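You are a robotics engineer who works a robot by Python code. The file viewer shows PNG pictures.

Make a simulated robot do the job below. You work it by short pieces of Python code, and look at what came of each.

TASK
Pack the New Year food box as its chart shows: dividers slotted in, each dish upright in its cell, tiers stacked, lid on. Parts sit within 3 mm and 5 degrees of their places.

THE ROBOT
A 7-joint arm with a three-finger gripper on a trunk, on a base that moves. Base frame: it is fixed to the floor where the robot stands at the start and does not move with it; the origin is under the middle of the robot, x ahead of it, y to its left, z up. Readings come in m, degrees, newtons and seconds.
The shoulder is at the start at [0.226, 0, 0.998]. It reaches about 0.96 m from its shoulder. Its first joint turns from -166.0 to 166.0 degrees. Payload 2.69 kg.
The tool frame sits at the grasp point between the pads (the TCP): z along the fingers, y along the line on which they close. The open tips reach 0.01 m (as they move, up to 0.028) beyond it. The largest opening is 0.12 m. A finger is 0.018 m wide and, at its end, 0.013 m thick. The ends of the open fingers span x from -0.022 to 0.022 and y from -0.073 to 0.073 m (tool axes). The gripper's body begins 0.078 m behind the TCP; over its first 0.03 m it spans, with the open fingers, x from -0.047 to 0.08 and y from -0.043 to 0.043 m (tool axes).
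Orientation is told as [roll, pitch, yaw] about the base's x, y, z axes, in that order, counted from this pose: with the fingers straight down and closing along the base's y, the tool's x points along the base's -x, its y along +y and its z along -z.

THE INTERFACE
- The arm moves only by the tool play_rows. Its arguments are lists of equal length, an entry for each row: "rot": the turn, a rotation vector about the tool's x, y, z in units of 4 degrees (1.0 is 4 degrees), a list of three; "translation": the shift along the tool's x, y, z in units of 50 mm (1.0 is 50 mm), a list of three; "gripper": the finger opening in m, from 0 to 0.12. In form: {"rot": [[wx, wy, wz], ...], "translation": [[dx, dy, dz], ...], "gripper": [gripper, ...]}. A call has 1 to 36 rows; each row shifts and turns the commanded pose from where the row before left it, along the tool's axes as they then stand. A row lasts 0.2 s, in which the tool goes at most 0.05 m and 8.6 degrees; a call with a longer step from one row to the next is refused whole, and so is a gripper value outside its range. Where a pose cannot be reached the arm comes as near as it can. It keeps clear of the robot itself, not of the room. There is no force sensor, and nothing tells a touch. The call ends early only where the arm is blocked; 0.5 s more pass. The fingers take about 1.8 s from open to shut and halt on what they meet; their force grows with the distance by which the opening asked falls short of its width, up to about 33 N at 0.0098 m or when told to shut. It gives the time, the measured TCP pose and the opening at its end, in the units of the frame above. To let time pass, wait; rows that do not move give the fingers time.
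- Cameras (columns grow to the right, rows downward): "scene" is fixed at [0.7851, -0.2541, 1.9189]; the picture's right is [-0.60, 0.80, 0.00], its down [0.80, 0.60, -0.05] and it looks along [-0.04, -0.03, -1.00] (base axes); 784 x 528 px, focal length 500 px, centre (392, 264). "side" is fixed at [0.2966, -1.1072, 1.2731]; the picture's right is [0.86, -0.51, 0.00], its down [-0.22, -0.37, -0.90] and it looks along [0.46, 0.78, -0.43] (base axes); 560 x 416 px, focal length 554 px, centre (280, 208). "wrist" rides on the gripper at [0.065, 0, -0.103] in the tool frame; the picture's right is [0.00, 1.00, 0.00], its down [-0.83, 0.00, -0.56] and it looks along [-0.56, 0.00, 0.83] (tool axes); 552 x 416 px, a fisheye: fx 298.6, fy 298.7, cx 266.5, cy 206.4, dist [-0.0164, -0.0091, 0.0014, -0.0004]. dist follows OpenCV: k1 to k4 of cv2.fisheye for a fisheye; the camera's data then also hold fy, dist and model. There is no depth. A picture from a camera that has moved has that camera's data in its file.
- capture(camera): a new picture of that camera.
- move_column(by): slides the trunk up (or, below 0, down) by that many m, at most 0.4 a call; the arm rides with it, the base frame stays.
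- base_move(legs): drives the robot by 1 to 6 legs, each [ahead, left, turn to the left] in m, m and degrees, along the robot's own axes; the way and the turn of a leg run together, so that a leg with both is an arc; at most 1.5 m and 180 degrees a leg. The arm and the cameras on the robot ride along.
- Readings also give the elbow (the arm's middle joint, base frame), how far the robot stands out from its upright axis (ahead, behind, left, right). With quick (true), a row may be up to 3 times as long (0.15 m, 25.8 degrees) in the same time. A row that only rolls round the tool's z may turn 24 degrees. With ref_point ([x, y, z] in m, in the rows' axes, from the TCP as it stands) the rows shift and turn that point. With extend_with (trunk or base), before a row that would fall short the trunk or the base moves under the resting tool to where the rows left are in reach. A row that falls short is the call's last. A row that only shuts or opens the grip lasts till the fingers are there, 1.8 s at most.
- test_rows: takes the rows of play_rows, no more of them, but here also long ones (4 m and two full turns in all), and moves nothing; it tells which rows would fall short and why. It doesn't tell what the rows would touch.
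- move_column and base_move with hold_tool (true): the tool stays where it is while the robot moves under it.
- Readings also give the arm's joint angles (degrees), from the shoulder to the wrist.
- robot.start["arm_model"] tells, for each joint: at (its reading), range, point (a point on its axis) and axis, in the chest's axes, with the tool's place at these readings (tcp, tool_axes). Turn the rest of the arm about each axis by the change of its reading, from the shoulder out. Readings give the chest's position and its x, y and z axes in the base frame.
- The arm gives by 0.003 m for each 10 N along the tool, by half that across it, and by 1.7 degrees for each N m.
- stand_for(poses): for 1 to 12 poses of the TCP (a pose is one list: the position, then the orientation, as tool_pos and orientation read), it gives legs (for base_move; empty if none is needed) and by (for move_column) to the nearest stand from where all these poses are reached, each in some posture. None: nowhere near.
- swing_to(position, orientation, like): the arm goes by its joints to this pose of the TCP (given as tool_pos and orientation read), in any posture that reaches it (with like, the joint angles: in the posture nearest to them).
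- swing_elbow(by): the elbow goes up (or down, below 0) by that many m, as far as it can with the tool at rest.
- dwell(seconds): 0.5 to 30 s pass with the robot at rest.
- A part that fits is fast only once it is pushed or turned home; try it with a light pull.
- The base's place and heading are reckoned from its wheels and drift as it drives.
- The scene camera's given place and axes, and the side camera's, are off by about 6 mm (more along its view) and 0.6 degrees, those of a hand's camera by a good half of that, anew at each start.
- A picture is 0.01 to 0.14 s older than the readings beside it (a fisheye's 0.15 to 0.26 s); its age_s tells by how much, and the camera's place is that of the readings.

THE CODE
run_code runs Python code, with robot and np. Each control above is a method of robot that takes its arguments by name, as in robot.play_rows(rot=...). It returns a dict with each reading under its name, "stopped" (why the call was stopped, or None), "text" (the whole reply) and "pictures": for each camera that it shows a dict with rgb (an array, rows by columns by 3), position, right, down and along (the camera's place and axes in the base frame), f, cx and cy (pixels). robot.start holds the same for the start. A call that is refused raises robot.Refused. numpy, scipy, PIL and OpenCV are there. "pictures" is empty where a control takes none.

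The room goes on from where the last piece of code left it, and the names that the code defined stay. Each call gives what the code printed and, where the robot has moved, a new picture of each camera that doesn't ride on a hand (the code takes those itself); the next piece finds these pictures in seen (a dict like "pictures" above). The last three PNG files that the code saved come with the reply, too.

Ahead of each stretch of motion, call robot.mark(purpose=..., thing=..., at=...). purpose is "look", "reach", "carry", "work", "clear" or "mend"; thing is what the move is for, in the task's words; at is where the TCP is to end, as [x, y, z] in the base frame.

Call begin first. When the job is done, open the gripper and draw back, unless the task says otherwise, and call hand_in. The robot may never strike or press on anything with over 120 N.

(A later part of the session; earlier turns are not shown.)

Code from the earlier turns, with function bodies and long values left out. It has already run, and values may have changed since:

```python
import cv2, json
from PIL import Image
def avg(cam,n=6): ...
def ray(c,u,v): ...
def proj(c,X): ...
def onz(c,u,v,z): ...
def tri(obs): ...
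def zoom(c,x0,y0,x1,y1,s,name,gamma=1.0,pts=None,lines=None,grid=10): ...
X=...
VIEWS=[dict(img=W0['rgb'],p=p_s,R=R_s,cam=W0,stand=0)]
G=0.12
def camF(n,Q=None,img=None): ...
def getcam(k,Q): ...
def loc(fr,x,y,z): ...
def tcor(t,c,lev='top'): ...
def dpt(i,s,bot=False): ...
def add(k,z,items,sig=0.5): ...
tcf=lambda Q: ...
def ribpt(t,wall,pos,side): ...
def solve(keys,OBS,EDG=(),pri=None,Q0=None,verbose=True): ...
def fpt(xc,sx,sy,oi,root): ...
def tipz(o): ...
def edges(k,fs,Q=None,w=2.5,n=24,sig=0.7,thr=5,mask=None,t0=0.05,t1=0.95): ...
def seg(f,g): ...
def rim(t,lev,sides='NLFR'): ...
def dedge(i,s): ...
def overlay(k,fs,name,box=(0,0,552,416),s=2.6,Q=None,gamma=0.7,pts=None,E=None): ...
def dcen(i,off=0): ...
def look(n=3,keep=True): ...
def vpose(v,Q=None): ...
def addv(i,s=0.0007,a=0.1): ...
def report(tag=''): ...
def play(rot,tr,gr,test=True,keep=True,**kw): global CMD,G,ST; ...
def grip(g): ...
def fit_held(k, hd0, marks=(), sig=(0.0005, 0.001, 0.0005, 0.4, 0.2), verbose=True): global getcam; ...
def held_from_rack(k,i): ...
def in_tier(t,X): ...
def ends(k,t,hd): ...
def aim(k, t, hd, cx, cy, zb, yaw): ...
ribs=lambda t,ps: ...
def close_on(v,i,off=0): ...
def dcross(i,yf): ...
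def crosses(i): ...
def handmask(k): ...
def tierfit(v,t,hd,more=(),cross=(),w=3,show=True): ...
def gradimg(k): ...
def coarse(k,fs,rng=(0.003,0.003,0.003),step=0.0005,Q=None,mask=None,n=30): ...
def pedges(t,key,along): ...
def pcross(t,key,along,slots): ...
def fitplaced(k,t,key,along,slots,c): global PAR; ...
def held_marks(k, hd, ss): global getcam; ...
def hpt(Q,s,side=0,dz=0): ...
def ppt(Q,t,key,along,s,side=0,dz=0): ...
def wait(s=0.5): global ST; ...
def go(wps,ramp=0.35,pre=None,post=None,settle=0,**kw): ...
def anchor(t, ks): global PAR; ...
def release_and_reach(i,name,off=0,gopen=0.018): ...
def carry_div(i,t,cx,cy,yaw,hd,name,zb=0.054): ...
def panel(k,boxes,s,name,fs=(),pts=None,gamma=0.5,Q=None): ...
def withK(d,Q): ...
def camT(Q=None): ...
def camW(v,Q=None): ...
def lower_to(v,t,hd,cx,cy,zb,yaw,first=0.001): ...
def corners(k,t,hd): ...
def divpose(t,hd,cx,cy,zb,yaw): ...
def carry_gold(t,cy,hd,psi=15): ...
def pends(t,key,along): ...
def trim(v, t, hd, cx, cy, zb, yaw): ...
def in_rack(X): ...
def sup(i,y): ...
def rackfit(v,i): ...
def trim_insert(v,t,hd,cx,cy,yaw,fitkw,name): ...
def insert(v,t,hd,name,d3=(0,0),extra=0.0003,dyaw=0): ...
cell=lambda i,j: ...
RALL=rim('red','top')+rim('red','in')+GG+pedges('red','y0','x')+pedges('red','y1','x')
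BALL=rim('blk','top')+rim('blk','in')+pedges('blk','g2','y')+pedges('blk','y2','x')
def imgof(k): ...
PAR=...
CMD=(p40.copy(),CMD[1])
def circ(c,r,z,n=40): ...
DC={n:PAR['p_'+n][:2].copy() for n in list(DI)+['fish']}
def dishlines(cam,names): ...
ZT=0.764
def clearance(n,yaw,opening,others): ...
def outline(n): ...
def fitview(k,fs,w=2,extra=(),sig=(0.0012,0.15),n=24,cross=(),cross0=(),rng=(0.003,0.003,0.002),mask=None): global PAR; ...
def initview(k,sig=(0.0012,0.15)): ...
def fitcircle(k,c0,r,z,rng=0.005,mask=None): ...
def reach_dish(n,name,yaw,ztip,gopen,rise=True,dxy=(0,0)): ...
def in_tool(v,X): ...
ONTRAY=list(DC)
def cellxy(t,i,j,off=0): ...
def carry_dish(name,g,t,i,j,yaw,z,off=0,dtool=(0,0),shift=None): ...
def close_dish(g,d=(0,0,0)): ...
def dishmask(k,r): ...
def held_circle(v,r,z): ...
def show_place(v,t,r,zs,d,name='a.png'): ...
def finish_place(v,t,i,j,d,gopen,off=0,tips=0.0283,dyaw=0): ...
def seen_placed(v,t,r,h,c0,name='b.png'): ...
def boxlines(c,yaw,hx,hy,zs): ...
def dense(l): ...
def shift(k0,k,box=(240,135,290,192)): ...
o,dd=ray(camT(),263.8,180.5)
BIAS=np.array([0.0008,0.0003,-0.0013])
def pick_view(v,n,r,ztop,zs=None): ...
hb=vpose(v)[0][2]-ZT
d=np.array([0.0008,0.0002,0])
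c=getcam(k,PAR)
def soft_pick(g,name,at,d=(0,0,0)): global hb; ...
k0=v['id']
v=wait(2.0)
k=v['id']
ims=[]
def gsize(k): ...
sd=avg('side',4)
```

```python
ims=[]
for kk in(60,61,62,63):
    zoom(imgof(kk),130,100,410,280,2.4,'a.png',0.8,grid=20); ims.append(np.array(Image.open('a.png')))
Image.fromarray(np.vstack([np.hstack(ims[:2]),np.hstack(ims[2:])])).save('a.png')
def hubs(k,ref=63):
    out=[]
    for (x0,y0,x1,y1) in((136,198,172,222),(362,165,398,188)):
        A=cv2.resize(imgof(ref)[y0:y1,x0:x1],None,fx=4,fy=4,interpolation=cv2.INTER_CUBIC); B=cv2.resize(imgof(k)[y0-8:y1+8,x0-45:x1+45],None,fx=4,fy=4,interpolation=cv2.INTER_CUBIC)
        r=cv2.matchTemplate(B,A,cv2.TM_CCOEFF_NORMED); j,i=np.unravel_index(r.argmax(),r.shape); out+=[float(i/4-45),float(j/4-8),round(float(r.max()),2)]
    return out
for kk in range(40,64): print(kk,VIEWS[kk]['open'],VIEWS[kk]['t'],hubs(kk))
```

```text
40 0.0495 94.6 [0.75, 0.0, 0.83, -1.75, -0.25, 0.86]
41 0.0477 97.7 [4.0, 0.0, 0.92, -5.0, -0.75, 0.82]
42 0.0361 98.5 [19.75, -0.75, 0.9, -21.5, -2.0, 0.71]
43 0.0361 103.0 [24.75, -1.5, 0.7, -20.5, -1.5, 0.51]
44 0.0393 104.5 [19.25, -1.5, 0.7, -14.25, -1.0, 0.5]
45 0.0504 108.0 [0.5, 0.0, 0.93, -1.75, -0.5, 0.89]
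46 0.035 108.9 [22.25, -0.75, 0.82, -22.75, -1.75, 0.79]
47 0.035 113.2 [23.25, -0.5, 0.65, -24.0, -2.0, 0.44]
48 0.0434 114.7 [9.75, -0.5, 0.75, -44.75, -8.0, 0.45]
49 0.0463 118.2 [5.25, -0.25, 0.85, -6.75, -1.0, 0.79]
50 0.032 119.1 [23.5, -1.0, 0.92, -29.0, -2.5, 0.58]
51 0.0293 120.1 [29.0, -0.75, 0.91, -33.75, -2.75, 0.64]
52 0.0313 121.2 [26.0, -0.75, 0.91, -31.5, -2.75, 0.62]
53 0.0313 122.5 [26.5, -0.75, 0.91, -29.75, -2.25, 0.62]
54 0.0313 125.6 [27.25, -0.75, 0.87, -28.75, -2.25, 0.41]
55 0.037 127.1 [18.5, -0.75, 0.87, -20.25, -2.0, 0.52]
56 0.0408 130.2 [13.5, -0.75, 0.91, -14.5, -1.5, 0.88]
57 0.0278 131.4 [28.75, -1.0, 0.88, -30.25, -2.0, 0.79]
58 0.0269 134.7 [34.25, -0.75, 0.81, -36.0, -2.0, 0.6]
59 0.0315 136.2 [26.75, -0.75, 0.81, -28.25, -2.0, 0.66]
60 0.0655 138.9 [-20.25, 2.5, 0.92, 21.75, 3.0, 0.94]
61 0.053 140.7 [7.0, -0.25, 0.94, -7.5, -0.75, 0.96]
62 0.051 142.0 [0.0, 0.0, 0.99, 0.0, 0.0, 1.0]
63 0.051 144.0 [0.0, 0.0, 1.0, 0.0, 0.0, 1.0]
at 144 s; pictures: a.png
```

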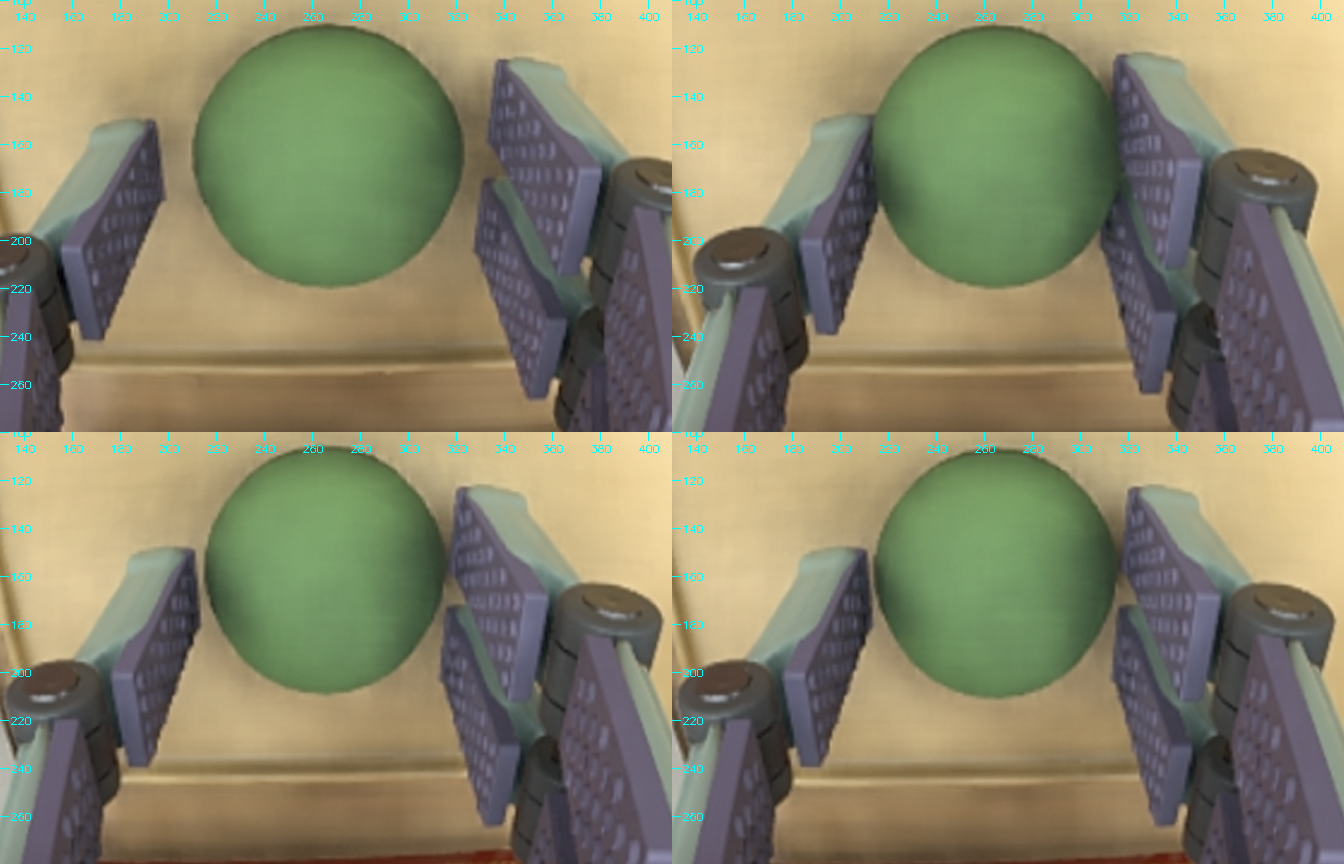

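```python
import inspect
sc=robot.capture(camera='scene')['pictures']['scene']; sd=robot.capture(camera='side')['pictures']['side']; w=robot.capture(camera='wrist')['pictures']['wrist']
zoom(sc,130,100,560,400,3,'a.png',0.8,grid=20); zoom(sd,100,80,560,380,2.8,'b.png',0.8,grid=20); zoom(w,0,0,552,416,2.2,'c.png',0.8,grid=20)
```

```text
at 144 s; pictures: a.png, b.png, c.png
```

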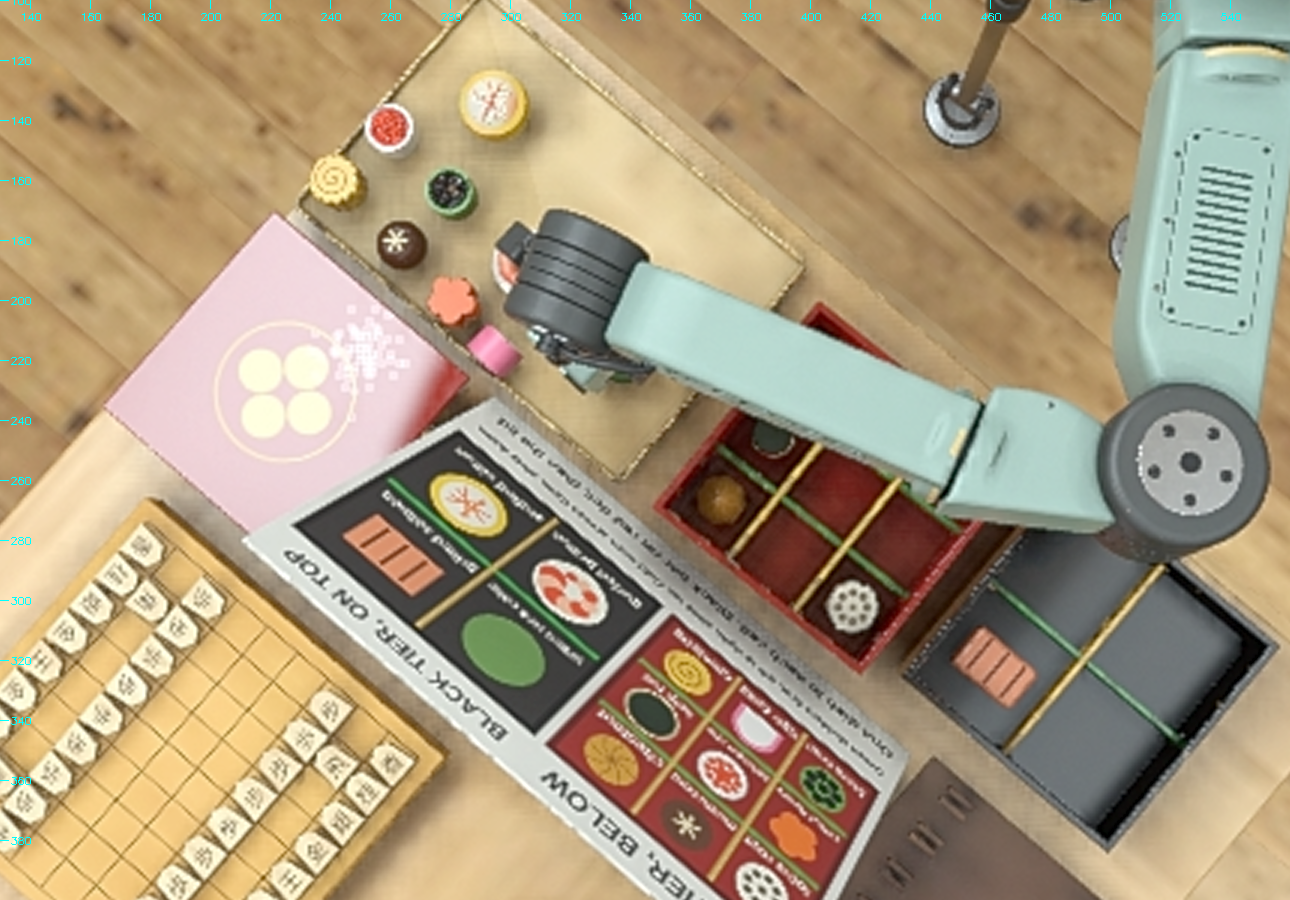

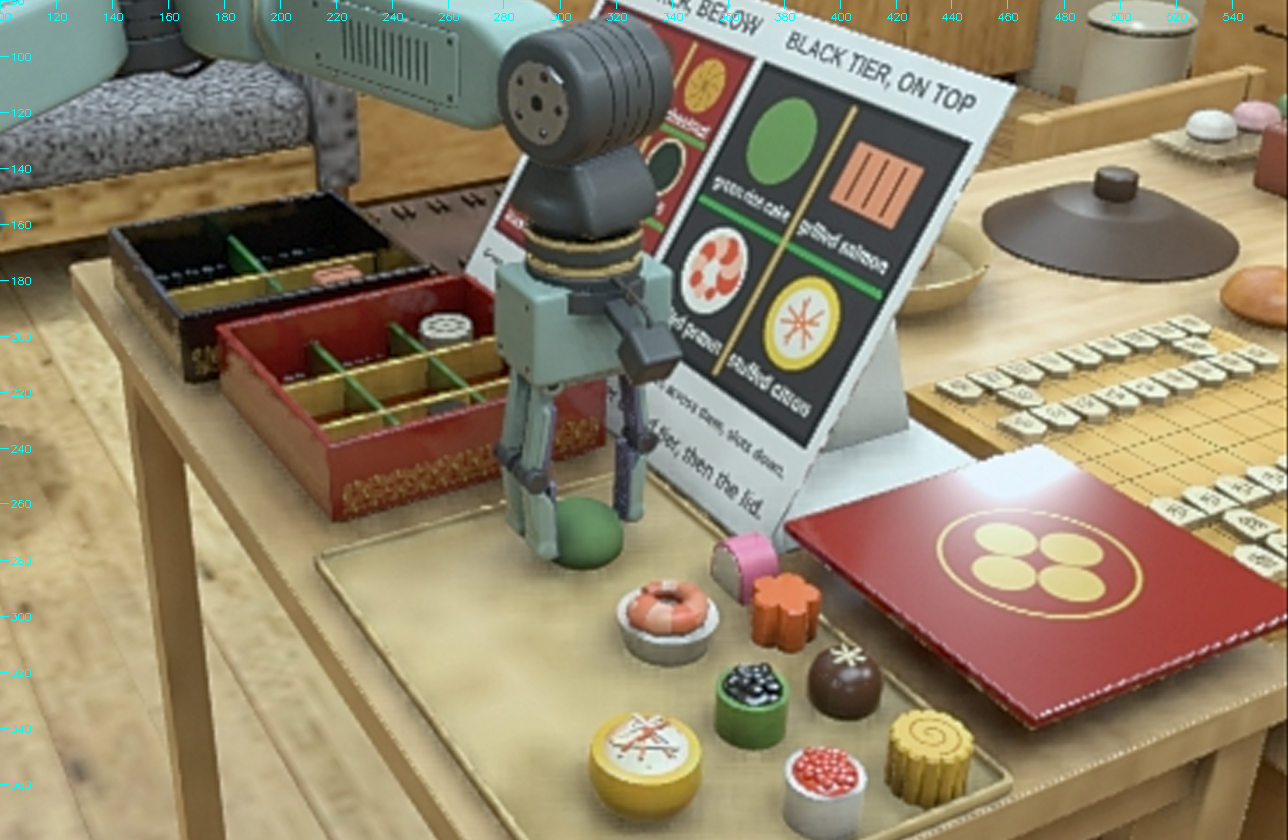

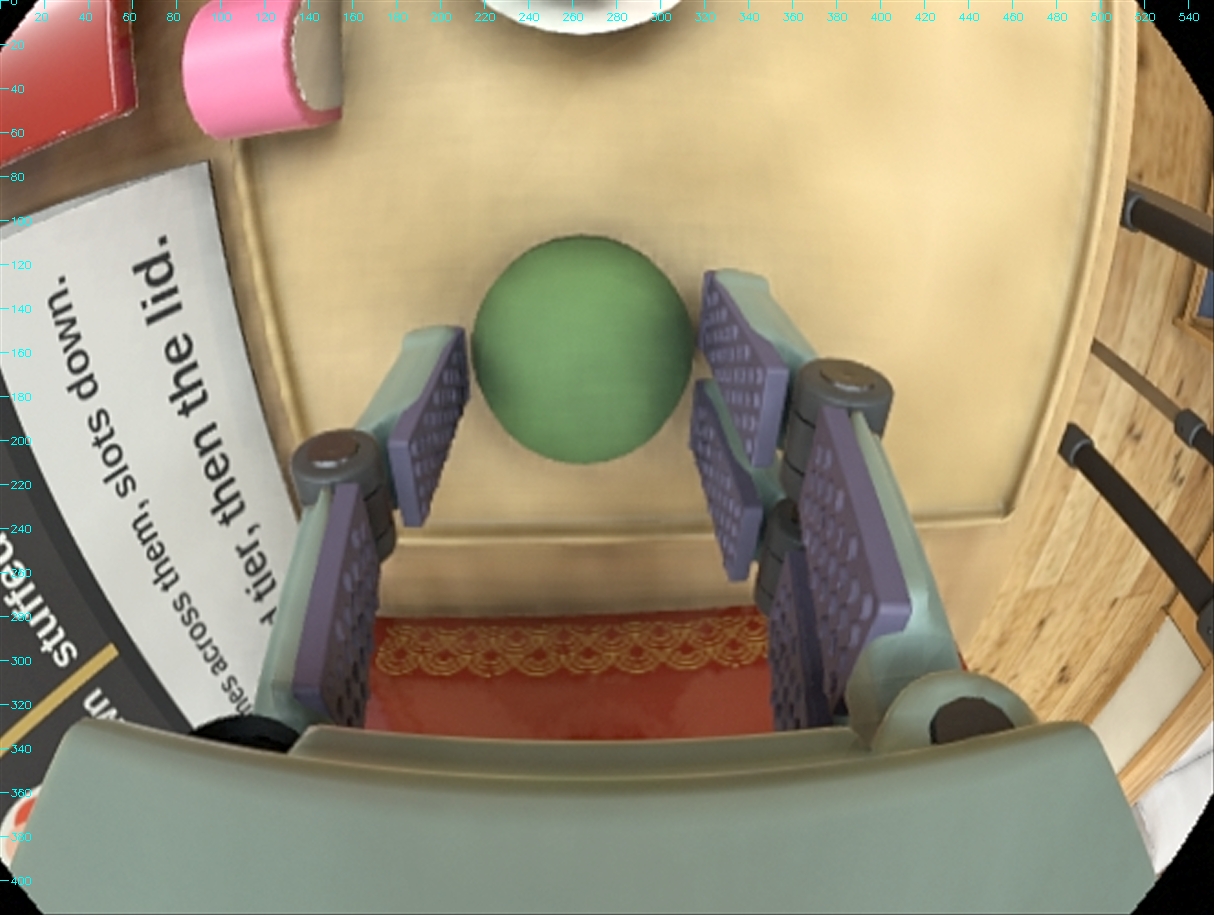

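```python
tg=CMD[0]-[0,0,0.0088]
robot.mark(purpose='mend',thing='green rice cake',at=(tg+BIAS).tolist())
v=go([dict(p=tg,v=0.04)],pre=0.0548,ramp=0.2)
v=play([[0,0,0]]*4,[[0,0,0]]*4,[0.0515,0.0482,0.0482,0.0482],test=False); k0=v['id']; initview(k0); hb=vpose(v)[0][2]-ZT
robot.mark(purpose='carry',thing='green rice cake',at=np.r_[cellxy('blk',1,1),0.807].tolist())
v=go([dict(p=CMD[0]+[0,0,0.008],v=0.04)],settle=3); k=v['id']; ims=[]
for kk in(k0-1,k0,k):
    zoom(imgof(kk),190,95,340,235,2.8,'a.png',0.9,grid=20); ims.append(np.array(Image.open('a.png'))); print(kk,gsize(kk),hubs(kk))
Image.fromarray(np.hstack(ims)).save('a.png'); print('hb',hb)
```

```text
[4 rows] t 145.3 cmd [ 0.7264 -0.4595  0.8   ] [ 0. -0. 85.] cam-cmd [ 1.2  0.5 -0.6] [-0.32 -0.17 -0.07] read-cmd [ 1.7  1.3 -0.3] open 0.0549 q [-34  96  89 111  85  88  18] 
[4 rows] t 146.3 cmd [ 0.7264 -0.4595  0.8   ] [ 0. -0. 85.] cam-cmd [ 0.7  0.8 -0.5] [-0.3  -0.17 -0.08] read-cmd [ 1.3  1.7 -0.2] open 0.0491 q [-34  96  89 111  85  88  18] 
[6 rows] t 147.6 cmd [ 0.7264 -0.4595  0.808 ] [ 0. -0. 85.] cam-cmd [ 1.5  0.9 -0. ] [-0.41 -0.12 -0.1 ] read-cmd [ 2.7  0.6 -1.1] open 0.0487 q [-34  96  88 111  84  89  18] 
64 ([213, 111, 104, 107], [264.6, 164.0]) [-5.25, 0.5, 0.97, 6.0, 0.75, 0.96]
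65 ([212, 111, 105, 109], [264.8, 164.8]) [2.0, 0.0, 0.95, -2.0, -0.25, 0.98]
66 ([212, 111, 105, 109], [264.9, 164.7]) [2.75, -0.25, 0.97, -2.75, -0.25, 0.98]
hb 0.03509125145677272
at 148 s; pictures: scene, side, a.png
```

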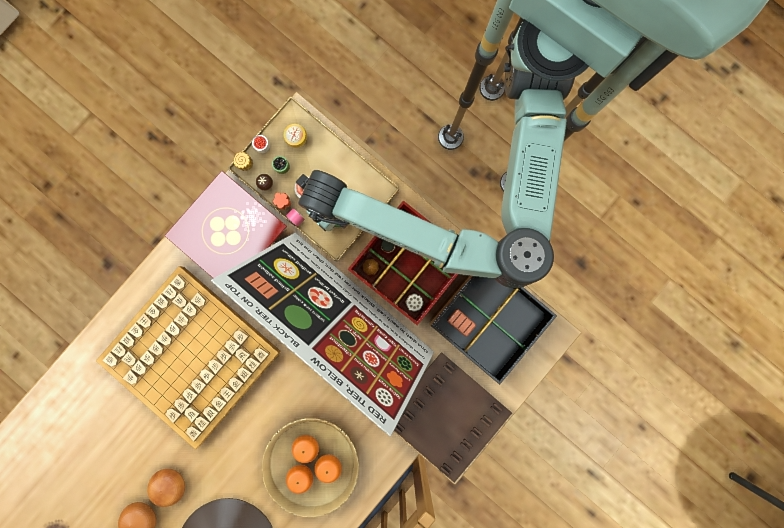

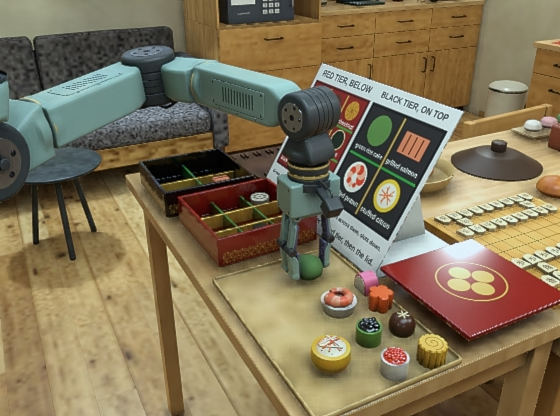

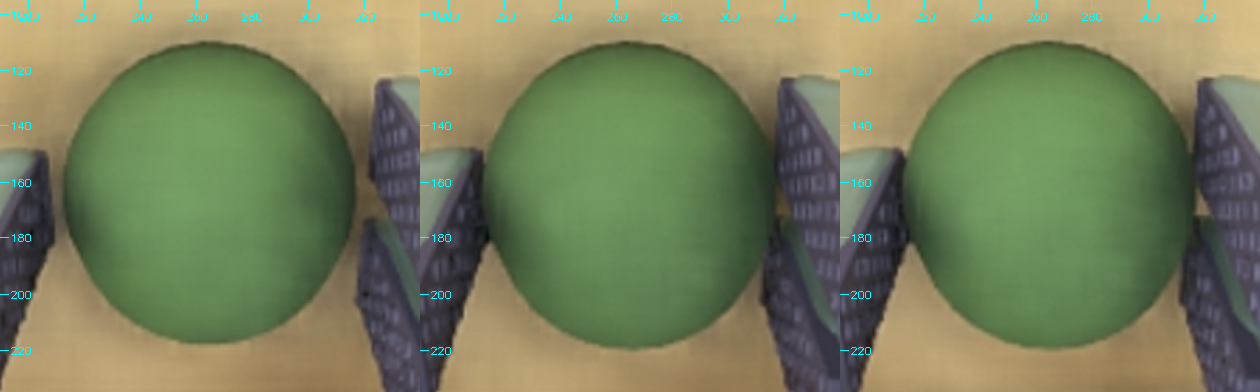

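```python
ONTRAY.remove('rice'); hb=0.0351
v=carry_dish('green rice cake',G,'blk',1,1,90,PAR['zf'][0]+hb+0.012,0)
k=v['id']; fitview(k,BALL,mask=dishmask(k,0.027)); print(gsize(k))
d=held_circle(v,0.026,hb-0.013); show_place(v,'blk',0.026,[hb-0.013],d[:2])
```

```text
[22 rows] t 152.1 cmd [ 0.7532 -0.0005  0.8176] [ 0.   -0.   86.83] cam-cmd [ 1.3  0.8 -2. ] [-0.05 -0.09 -0.44] read-cmd [ 2.   1.7 -3.2] open 0.0487 q [-79  93  86  93  87  94  79] 
view 67 pose-cmd [ 0.54 -0.03 -3.22] [-0.06  0.03 -0.23] n 123 rms 0.39
([213, 90, 107, 133], [264.8, 158.5])
dish in tool [-2.   0.3 22.1]
dish in tier [46.  48.2 23.1] tips 17.2
at 152 s; pictures: scene, side, a.png
```

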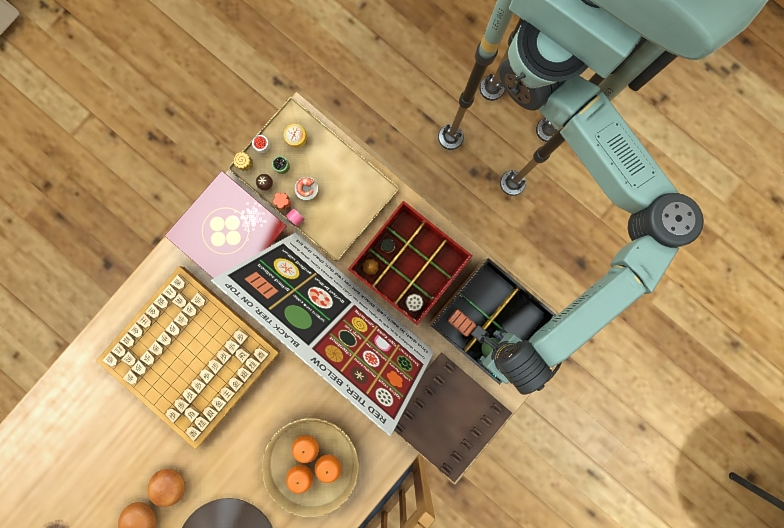

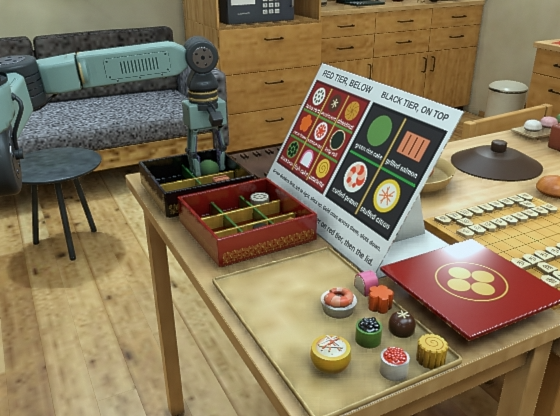

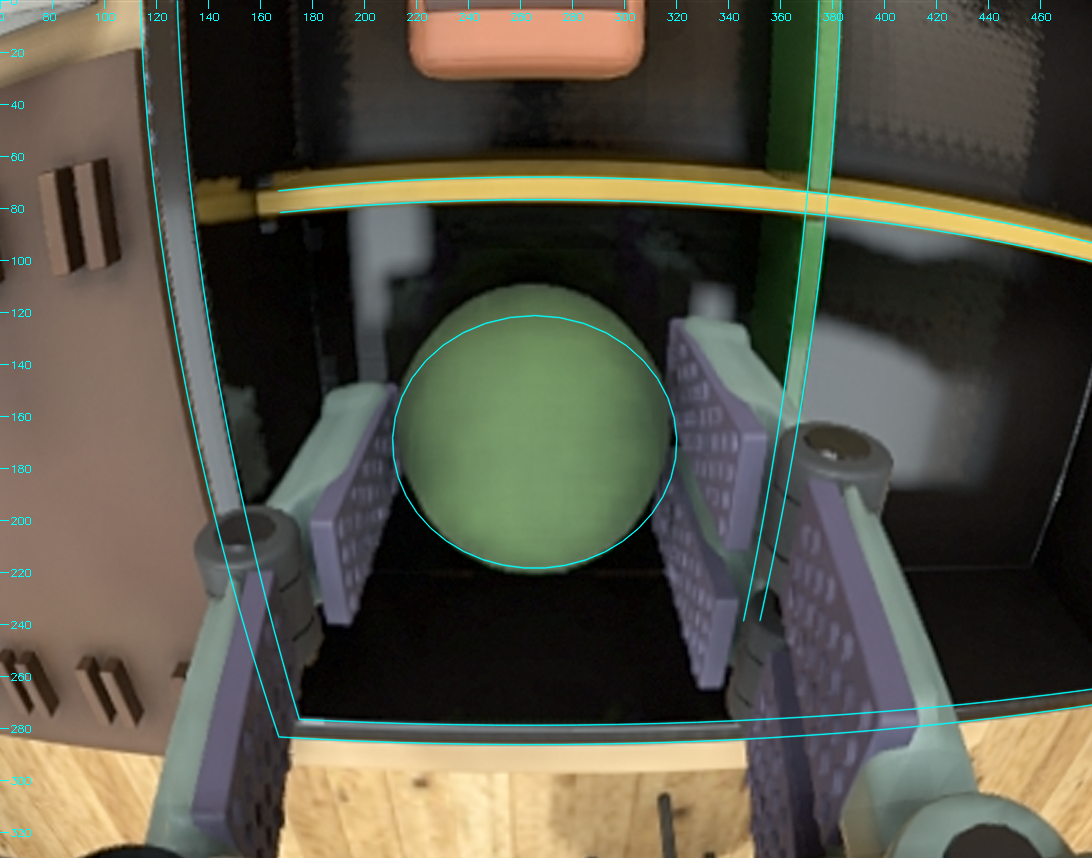

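```python
c=camT(); X=onz(c,[264.8,164.7],hb-0.0140); print(X*1000)
dd=np.array([X[0],X[1]]).ravel()[:2]
v=finish_place(v,'blk',1,1,dd,0.0545,tips=hb-0.028+0.0003)
k=v['id']; fitview(k,BALL,mask=dishmask(k,0.027)); show_place(v,'blk',0.026,[hb-0.014],dd)
```

```text
Traceback (most recent call last):
  File "code92", line 1, in <module>
    c=camT(); X=onz(c,[264.8,164.7],hb-0.0140); print(X*1000)
                ~~~^^^^^^^^^^^^^^^^^^^^^^^^^^^
TypeError: onz() missing 1 required positional argument: 'z'
at 152 s; pictures: none, as the robot has not moved
```

```python
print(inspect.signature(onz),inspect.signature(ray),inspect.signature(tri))
c=camT(); X=onz(c,264.8,164.7,hb-0.0140); print(X*1000)
assert np.abs(X[:2]).max()<0.003
dd=X[:2]
v=finish_place(v,'blk',1,1,dd,0.0545,tips=hb-0.028+0.0003)
k=v['id']; fitview(k,BALL,mask=dishmask(k,0.027)); show_place(v,'blk',0.026,[hb-0.014],dd)
```

```text
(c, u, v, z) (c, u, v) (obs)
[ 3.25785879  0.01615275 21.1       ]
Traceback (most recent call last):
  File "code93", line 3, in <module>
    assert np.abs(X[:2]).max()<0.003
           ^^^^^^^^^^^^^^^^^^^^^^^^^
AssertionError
at 152 s; pictures: none, as the robot has not moved
```

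```python
def gcontour(k,box=(200,95,335,240)):
    im=cv2.resize(imgof(k),None,fx=4,fy=4,interpolation=cv2.INTER_CUBIC).astype(float)
    s=im[...,1]-(im[...,0]+im[...,2])/2; s=im[...,1]/(im[...,0]+3)
    m=(s>1.06)&(im[...,1]>im[...,2]*1.2)&(im[...,1]>40); M=np.zeros_like(m); M[box[1]*4:box[3]*4,box[0]*4:box[2]*4]=1; m&=M
    n,lab,st,ce=cv2.connectedComponentsWithStats(m.astype(np.uint8)); i=1+st[1:,4].argmax()
    cs,_=cv2.findContours((lab==i).astype(np.uint8),cv2.RETR_EXTERNAL,cv2.CHAIN_APPROX_NONE); c_=max(cs,key=len)[:,0]
    return (c_+0.5)/4-0.5
for kk in (63,64,66):
    C=gcontour(kk); c=camT()
    top=C[C[:,1].argmin()]; bot=C[C[:,1].argmax()]
    out=[]
    for px in (top,bot):
        A=onz(c,265,px[1],0.0); B=onz(c,265,px[1],0.03); out.append((A[0]*1000,(B[0]-A[0])/0.03))
    p,R=vpose(VIEWS[kk]); print(kk,top,bot,np.round(out,3),'hb',p[2]-ZT)
    zc=(p[2]-ZT if kk<66 else hb)*1000-14.5
    xs=[o[0]+o[1]*zc for o in out]; print('x at mid-height',xs,'cos',[np.cos(np.arctan(o[1])) for o in out])
    h=[np.hypot(26.7,14.5*o[1]) for o in out]; print('ellipsoid xc',xs[0]-h[0],xs[1]+h[1])
zoom(sd,290,245,335,290,20,'b.png',0.8,grid=10)
```

```text
63 [262.625 107.625] [264.875 210.375] [[35.966 -0.26 ]
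 [-7.84  -0.684]] hb 0.044309485886265265
x at mid-height [np.float64(28.213048439473692), np.float64(-28.21676278106124)] cos [np.float64(0.9678067383327982), np.float64(0.8255537698302785)]
ellipsoid xc 1.2480671786142459 0.2636334959073672
64 [261.875 110.875] [259.375 217.125] [[ 34.751  -0.272]
 [-11.33   -0.717]] hb 0.03535820125008293
x at mid-height [np.float64(29.08210983078157), np.float64(-26.291435910798732)] cos [np.float64(0.9649895943613713), np.float64(0.812570268106164)]
ellipsoid xc 2.0928019023391826 2.362885344633444
66 [263.125 110.375] [264.375 218.875] [[ 34.939  -0.27 ]
 [-12.253  -0.726]] hb 0.043957073746575315
x at mid-height [np.float64(29.37678061964963), np.float64(-27.21332197049248)] cos [np.float64(0.9654304777345295), np.float64(0.8091357997241427)]
ellipsoid xc 2.3912924265121873 1.4882300612338817
at 152 s; pictures: b.png
```

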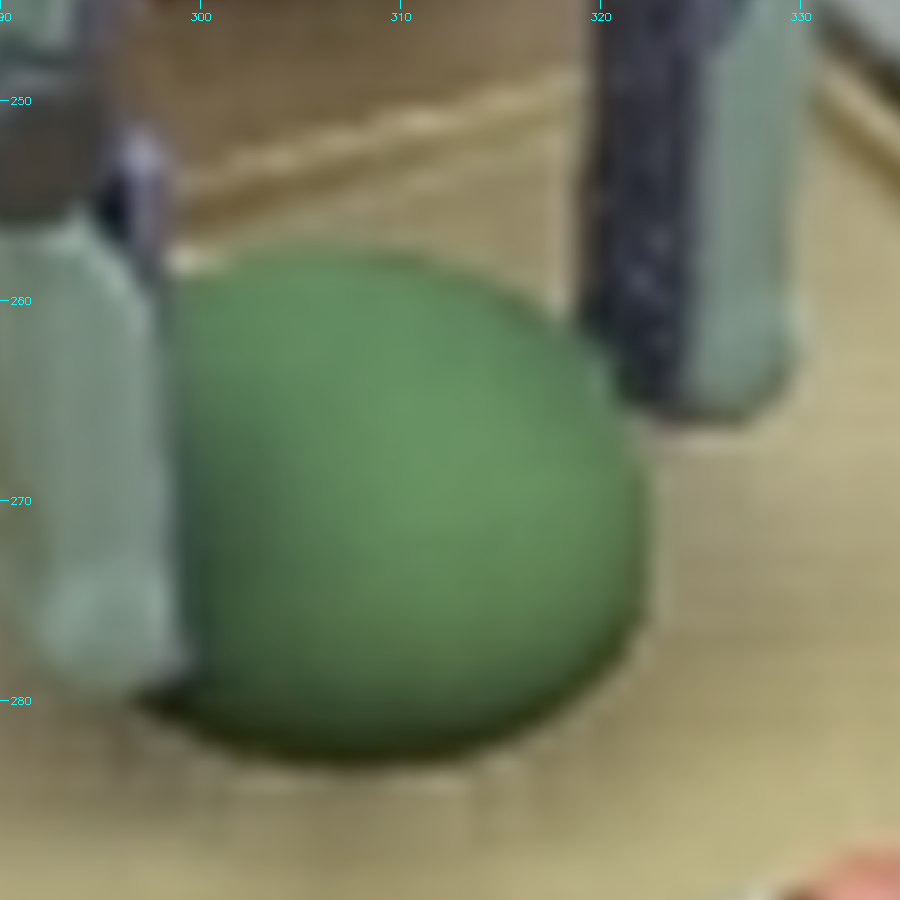

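```python
dd=np.array([0.0015,0.0002])
v=finish_place(v,'blk',1,1,dd,0.0545,tips=hb-0.028+0.0002)
k=v['id']; fitview(k,BALL,mask=dishmask(k,0.027)); show_place(v,'blk',0.026,[hb-0.014],dd); print(gcontour(k).min(0),gcontour(k).max(0))
```

```text
trim [ 0.6  1.8 -9.9]
[7 rows] t 153.8 cmd [0.7538 0.0014 0.8077] [ 0.   -0.   86.83] cam-cmd [ 3.6  0.4 -2. ] [-0.04 -0.13 -0.51] read-cmd [ 3.5  1.2 -2.3] open 0.0547 q [-79  92  86  93  88  93  79] 
view 68 pose-cmd [ 0.63  0.06 -1.96] [-0.52  0.02 -0.06] n 116 rms 0.42
dish in tier [46.7 46.5 15.5] tips 8.6
[208.125 108.875] [319.625 219.125]
at 154 s; pictures: scene, side, a.png
```

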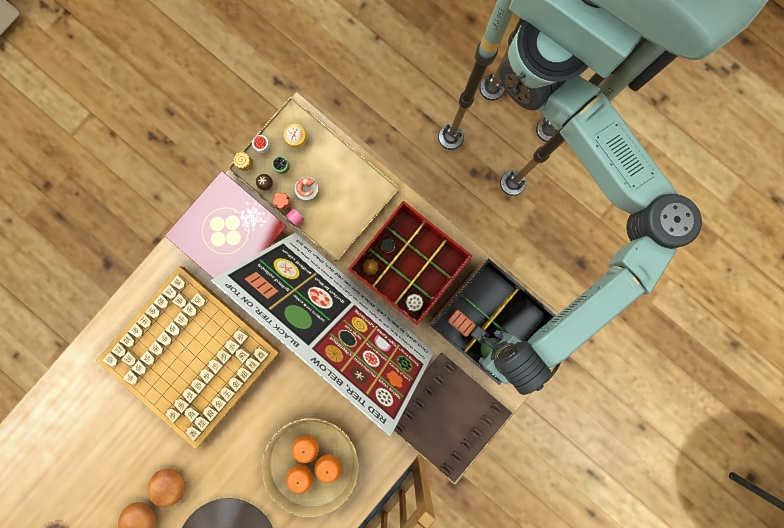

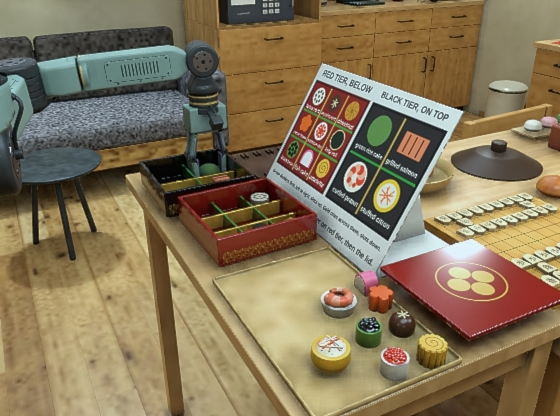

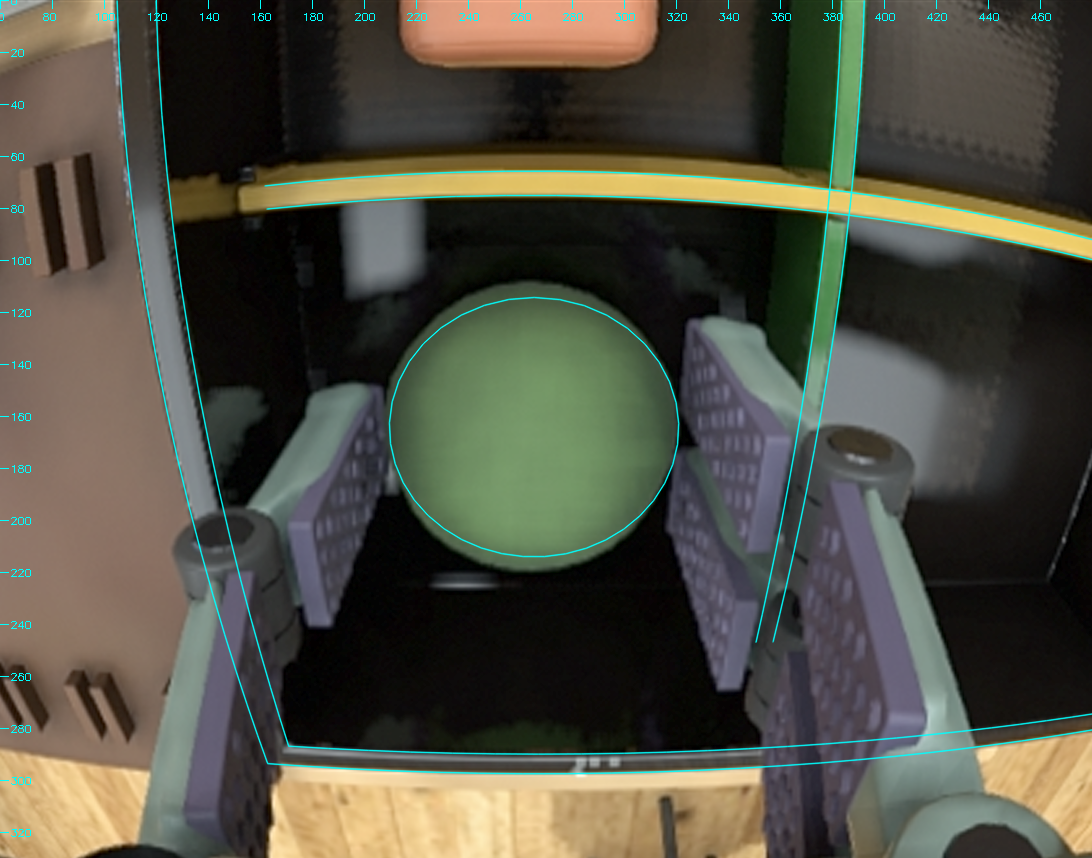

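```python
for yaw in (-15,-5,0,5,10,15,20,30,180,190,195):
    print(yaw,[round(clearance('prawn',yaw,o,ONTRAY+['lid'])*1000,1) for o in(0.060,0.064,0.068)])
sd=avg('side',6); sc=avg('scene',6)
zoom(sd,310,270,460,390,8,'a.png',0.85,grid=10); zoom(sc,225,115,325,230,9,'b.png',0.85,grid=10)
```

```text
-15 [np.float64(19.4), np.float64(17.4), np.float64(15.4)]
-5 [np.float64(20.2), np.float64(18.2), np.float64(16.2)]
0 [np.float64(19.8), np.float64(17.8), np.float64(15.8)]
5 [np.float64(19.3), np.float64(17.4), np.float64(15.4)]
10 [np.float64(19.6), np.float64(17.7), np.float64(15.9)]
15 [np.float64(20.5), np.float64(18.8), np.float64(17.1)]
20 [np.float64(16.9), np.float64(16.9), np.float64(16.9)]
30 [np.float64(10.0), np.float64(9.3), np.float64(8.9)]
180 [np.float64(16.7), np.float64(17.0), np.float64(15.8)]
190 [np.float64(11.1), np.float64(11.1), np.float64(11.1)]
195 [np.float64(7.6), np.float64(7.6), np.float64(7.6)]
at 154 s; pictures: a.png, b.png
```

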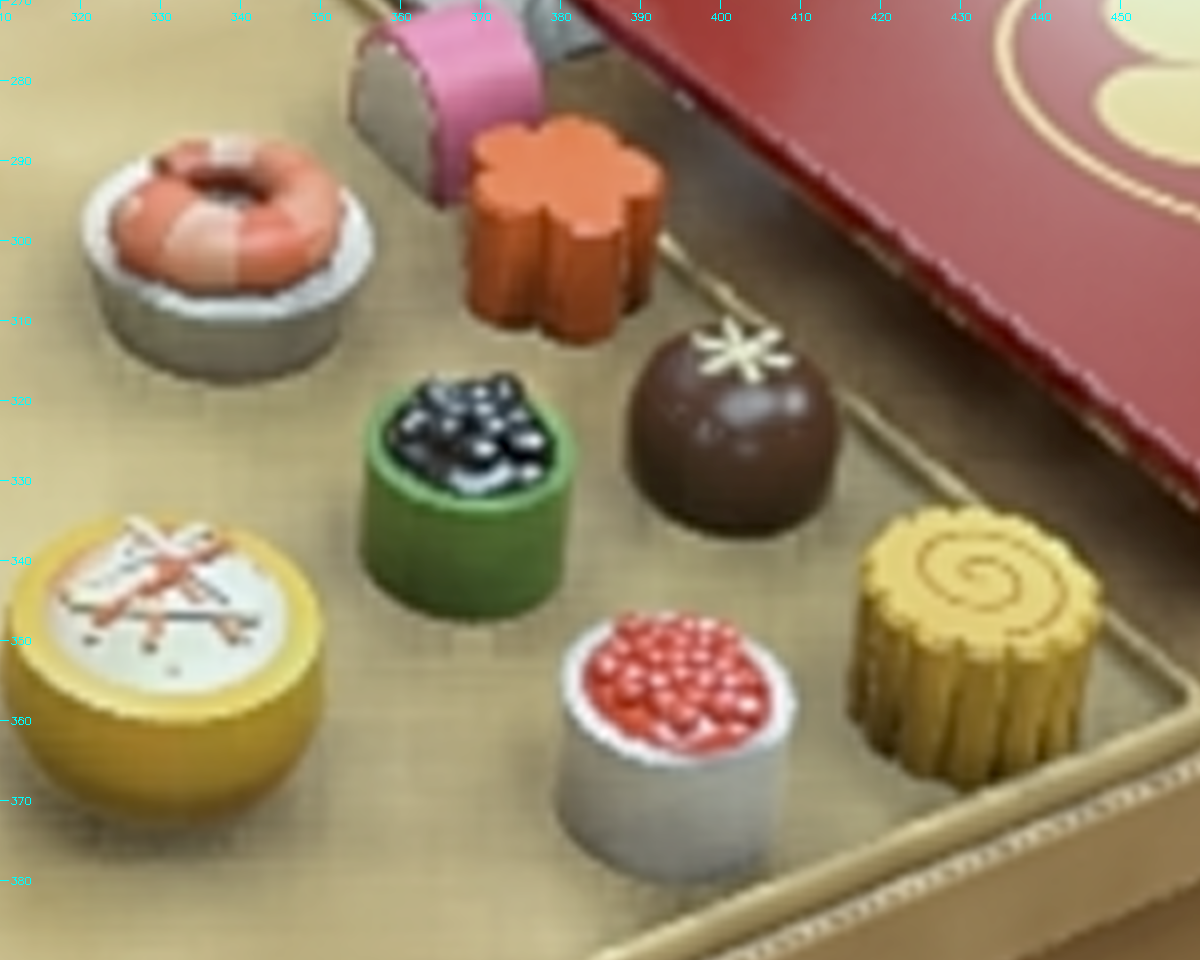

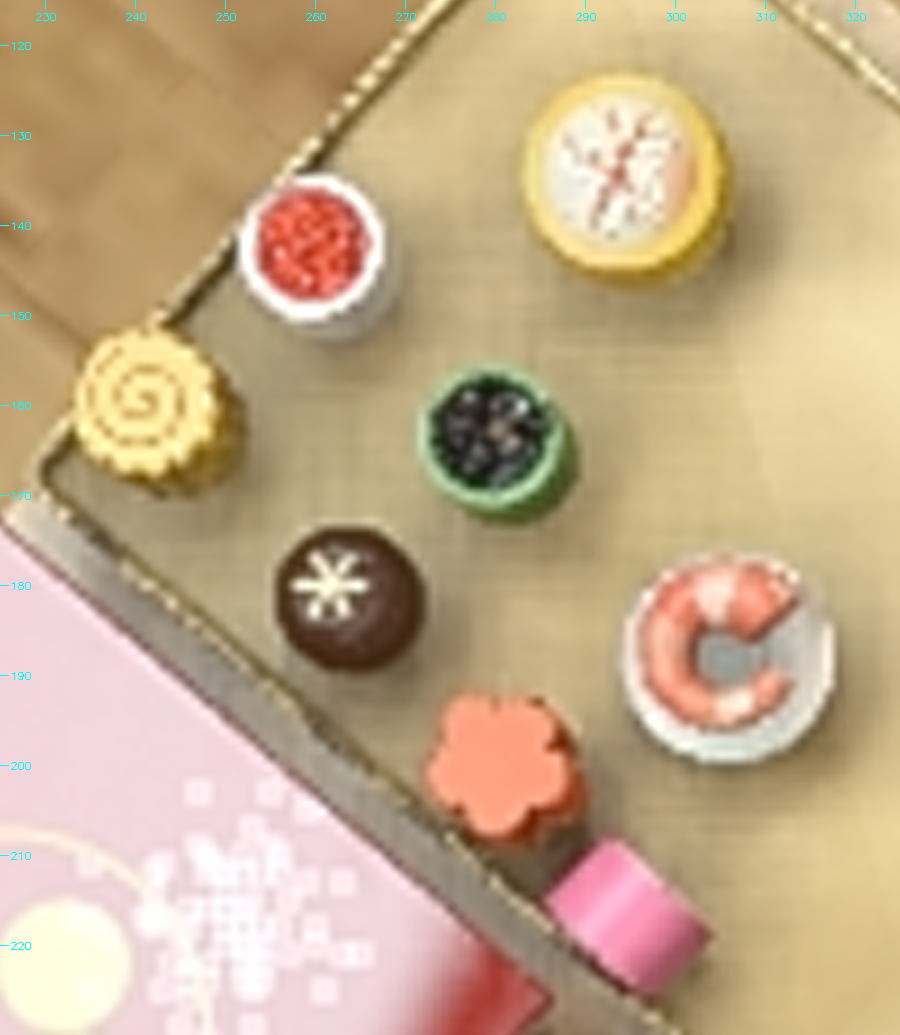

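```python
robot.mark(purpose='clear',thing='green rice cake',at=[CMD[0][0],CMD[0][1],0.88])
v=reach_dish('prawn','curled prawn',-7,ZT+0.008,0.066)
d=pick_view(v,'prawn',0.027,0.780)
sc=avg('scene',4); zoom(sc,425,250,565,390,7,'b.png',0.7,grid=10,lines=[proj(getcam('sc',PAR),circ(cellxy('blk',1,1),0.0265,0.784))])
```

```text
clearance 17.2
[23 rows] t 158.5 cmd [ 0.7189 -0.5578  0.8013] [ 0.  0. -7.] cam-cmd [0.5 0.4 0.6] [ 0.06 -0.38 -0.22] read-cmd [-0.1  0.4 -0.1] open 0.0657 q [-19  95  89 103  86  90 103] 
found [0.2 0.6] in tool [ 0.2  1.5 21. ]
at 159 s; pictures: scene, side, a.png, b.png
```

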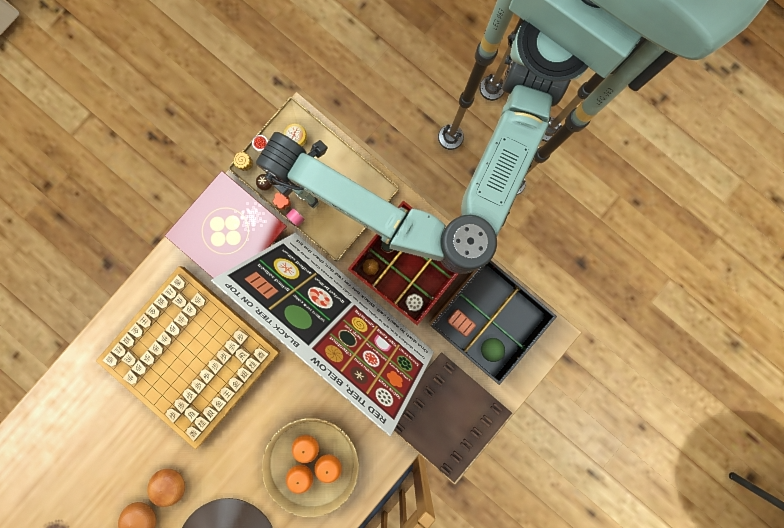

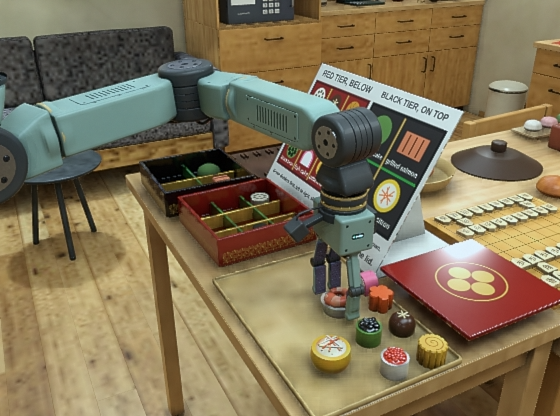

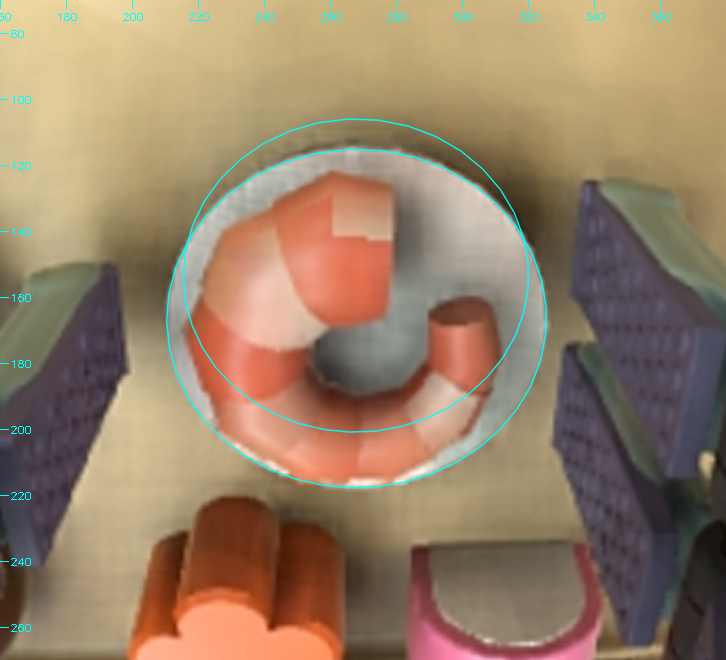

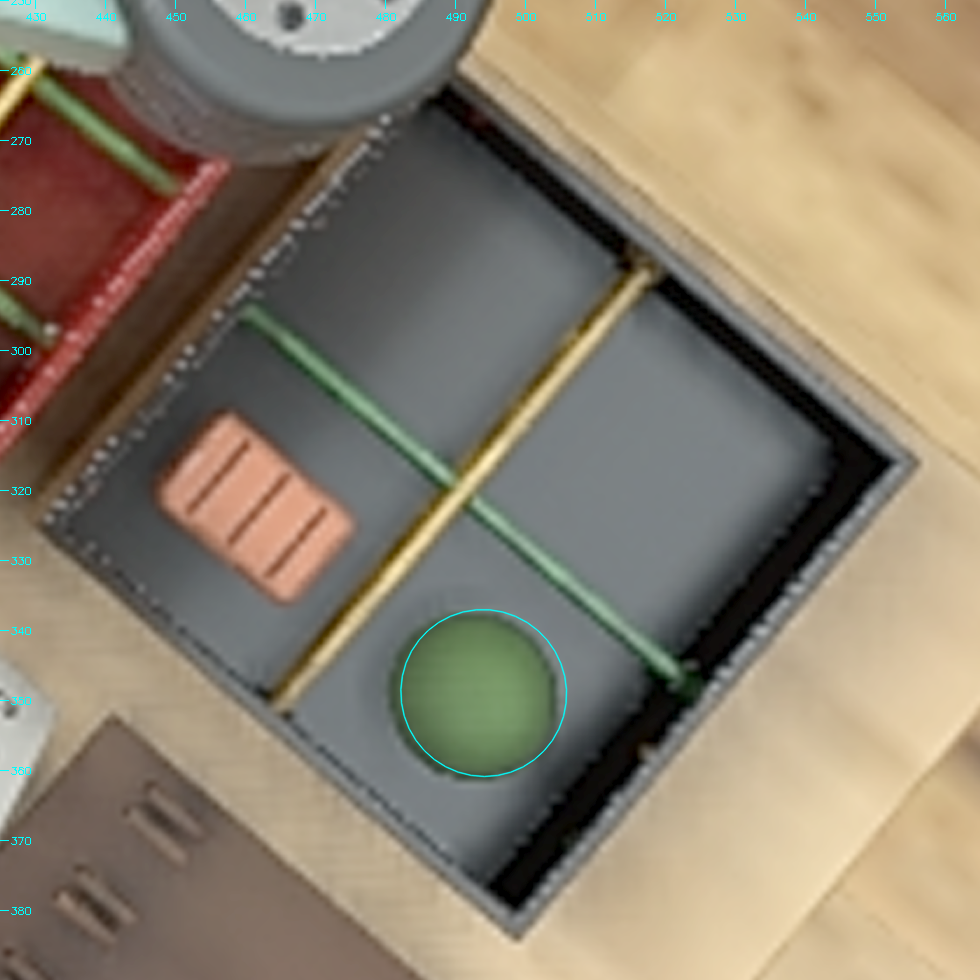

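```python
def sc_tier(t,img,show=None,circles=(),name='b.png',box=None,z=None):
    # shift (in px) of the tier's model that best fits the picture
    c=getcam('sc',PAR); g=cv2.GaussianBlur(img.astype(np.float32),(0,0),0.6); gx=cv2.Sobel(g,cv2.CV_32F,1,0)/8; gy=cv2.Sobel(g,cv2.CV_32F,0,1)/8
    fs=RALL if t=='red' else BALL; P=[];N=[]
    for f in fs:
        A,B=f(PAR); p=proj(c,A+np.linspace(.05,.95,25)[:,None]*(B-A)); d=p[-1]-p[0]; d/=np.linalg.norm(d); P.append(p); N.append(np.tile([-d[1],d[0]],(25,1)))
    P=np.concatenate(P);N=np.concatenate(N); r=np.arange(-3,3.01,0.1); D=np.array(np.meshgrid(r,r)).reshape(2,-1).T
    pp=(P[None]+D[:,None]).astype(np.float32); GX=cv2.remap(gx,pp[...,0],pp[...,1],1);GY=cv2.remap(gy,pp[...,0],pp[...,1],1)
    s=np.sqrt(np.linalg.norm(GX*N[None,:,0,None]+GY*N[None,:,1,None],axis=2)).mean(1); sh=D[s.argmax()]
    ls=[proj(c,np.array(f(PAR)))+sh for f in fs]+[proj(c,circ(cellxy(t,i,j),r_,z_))+sh for i,j,r_,z_ in circles]
    m=proj(c,np.r_[PAR[t][:2],0.8][None])[0].astype(int)
    zoom(img,m[0]-65,m[1]-65,m[0]+65,m[1]+65,8,name,0.7,lines=ls,grid=10); return sh
im=sc['rgb'] if isinstance(sc,dict) else sc
print(sc_tier('blk',im,circles=[(1,1,0.0265,0.784)]))
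```

```text
[-1.   0.2]
at 159 s; pictures: b.png
```

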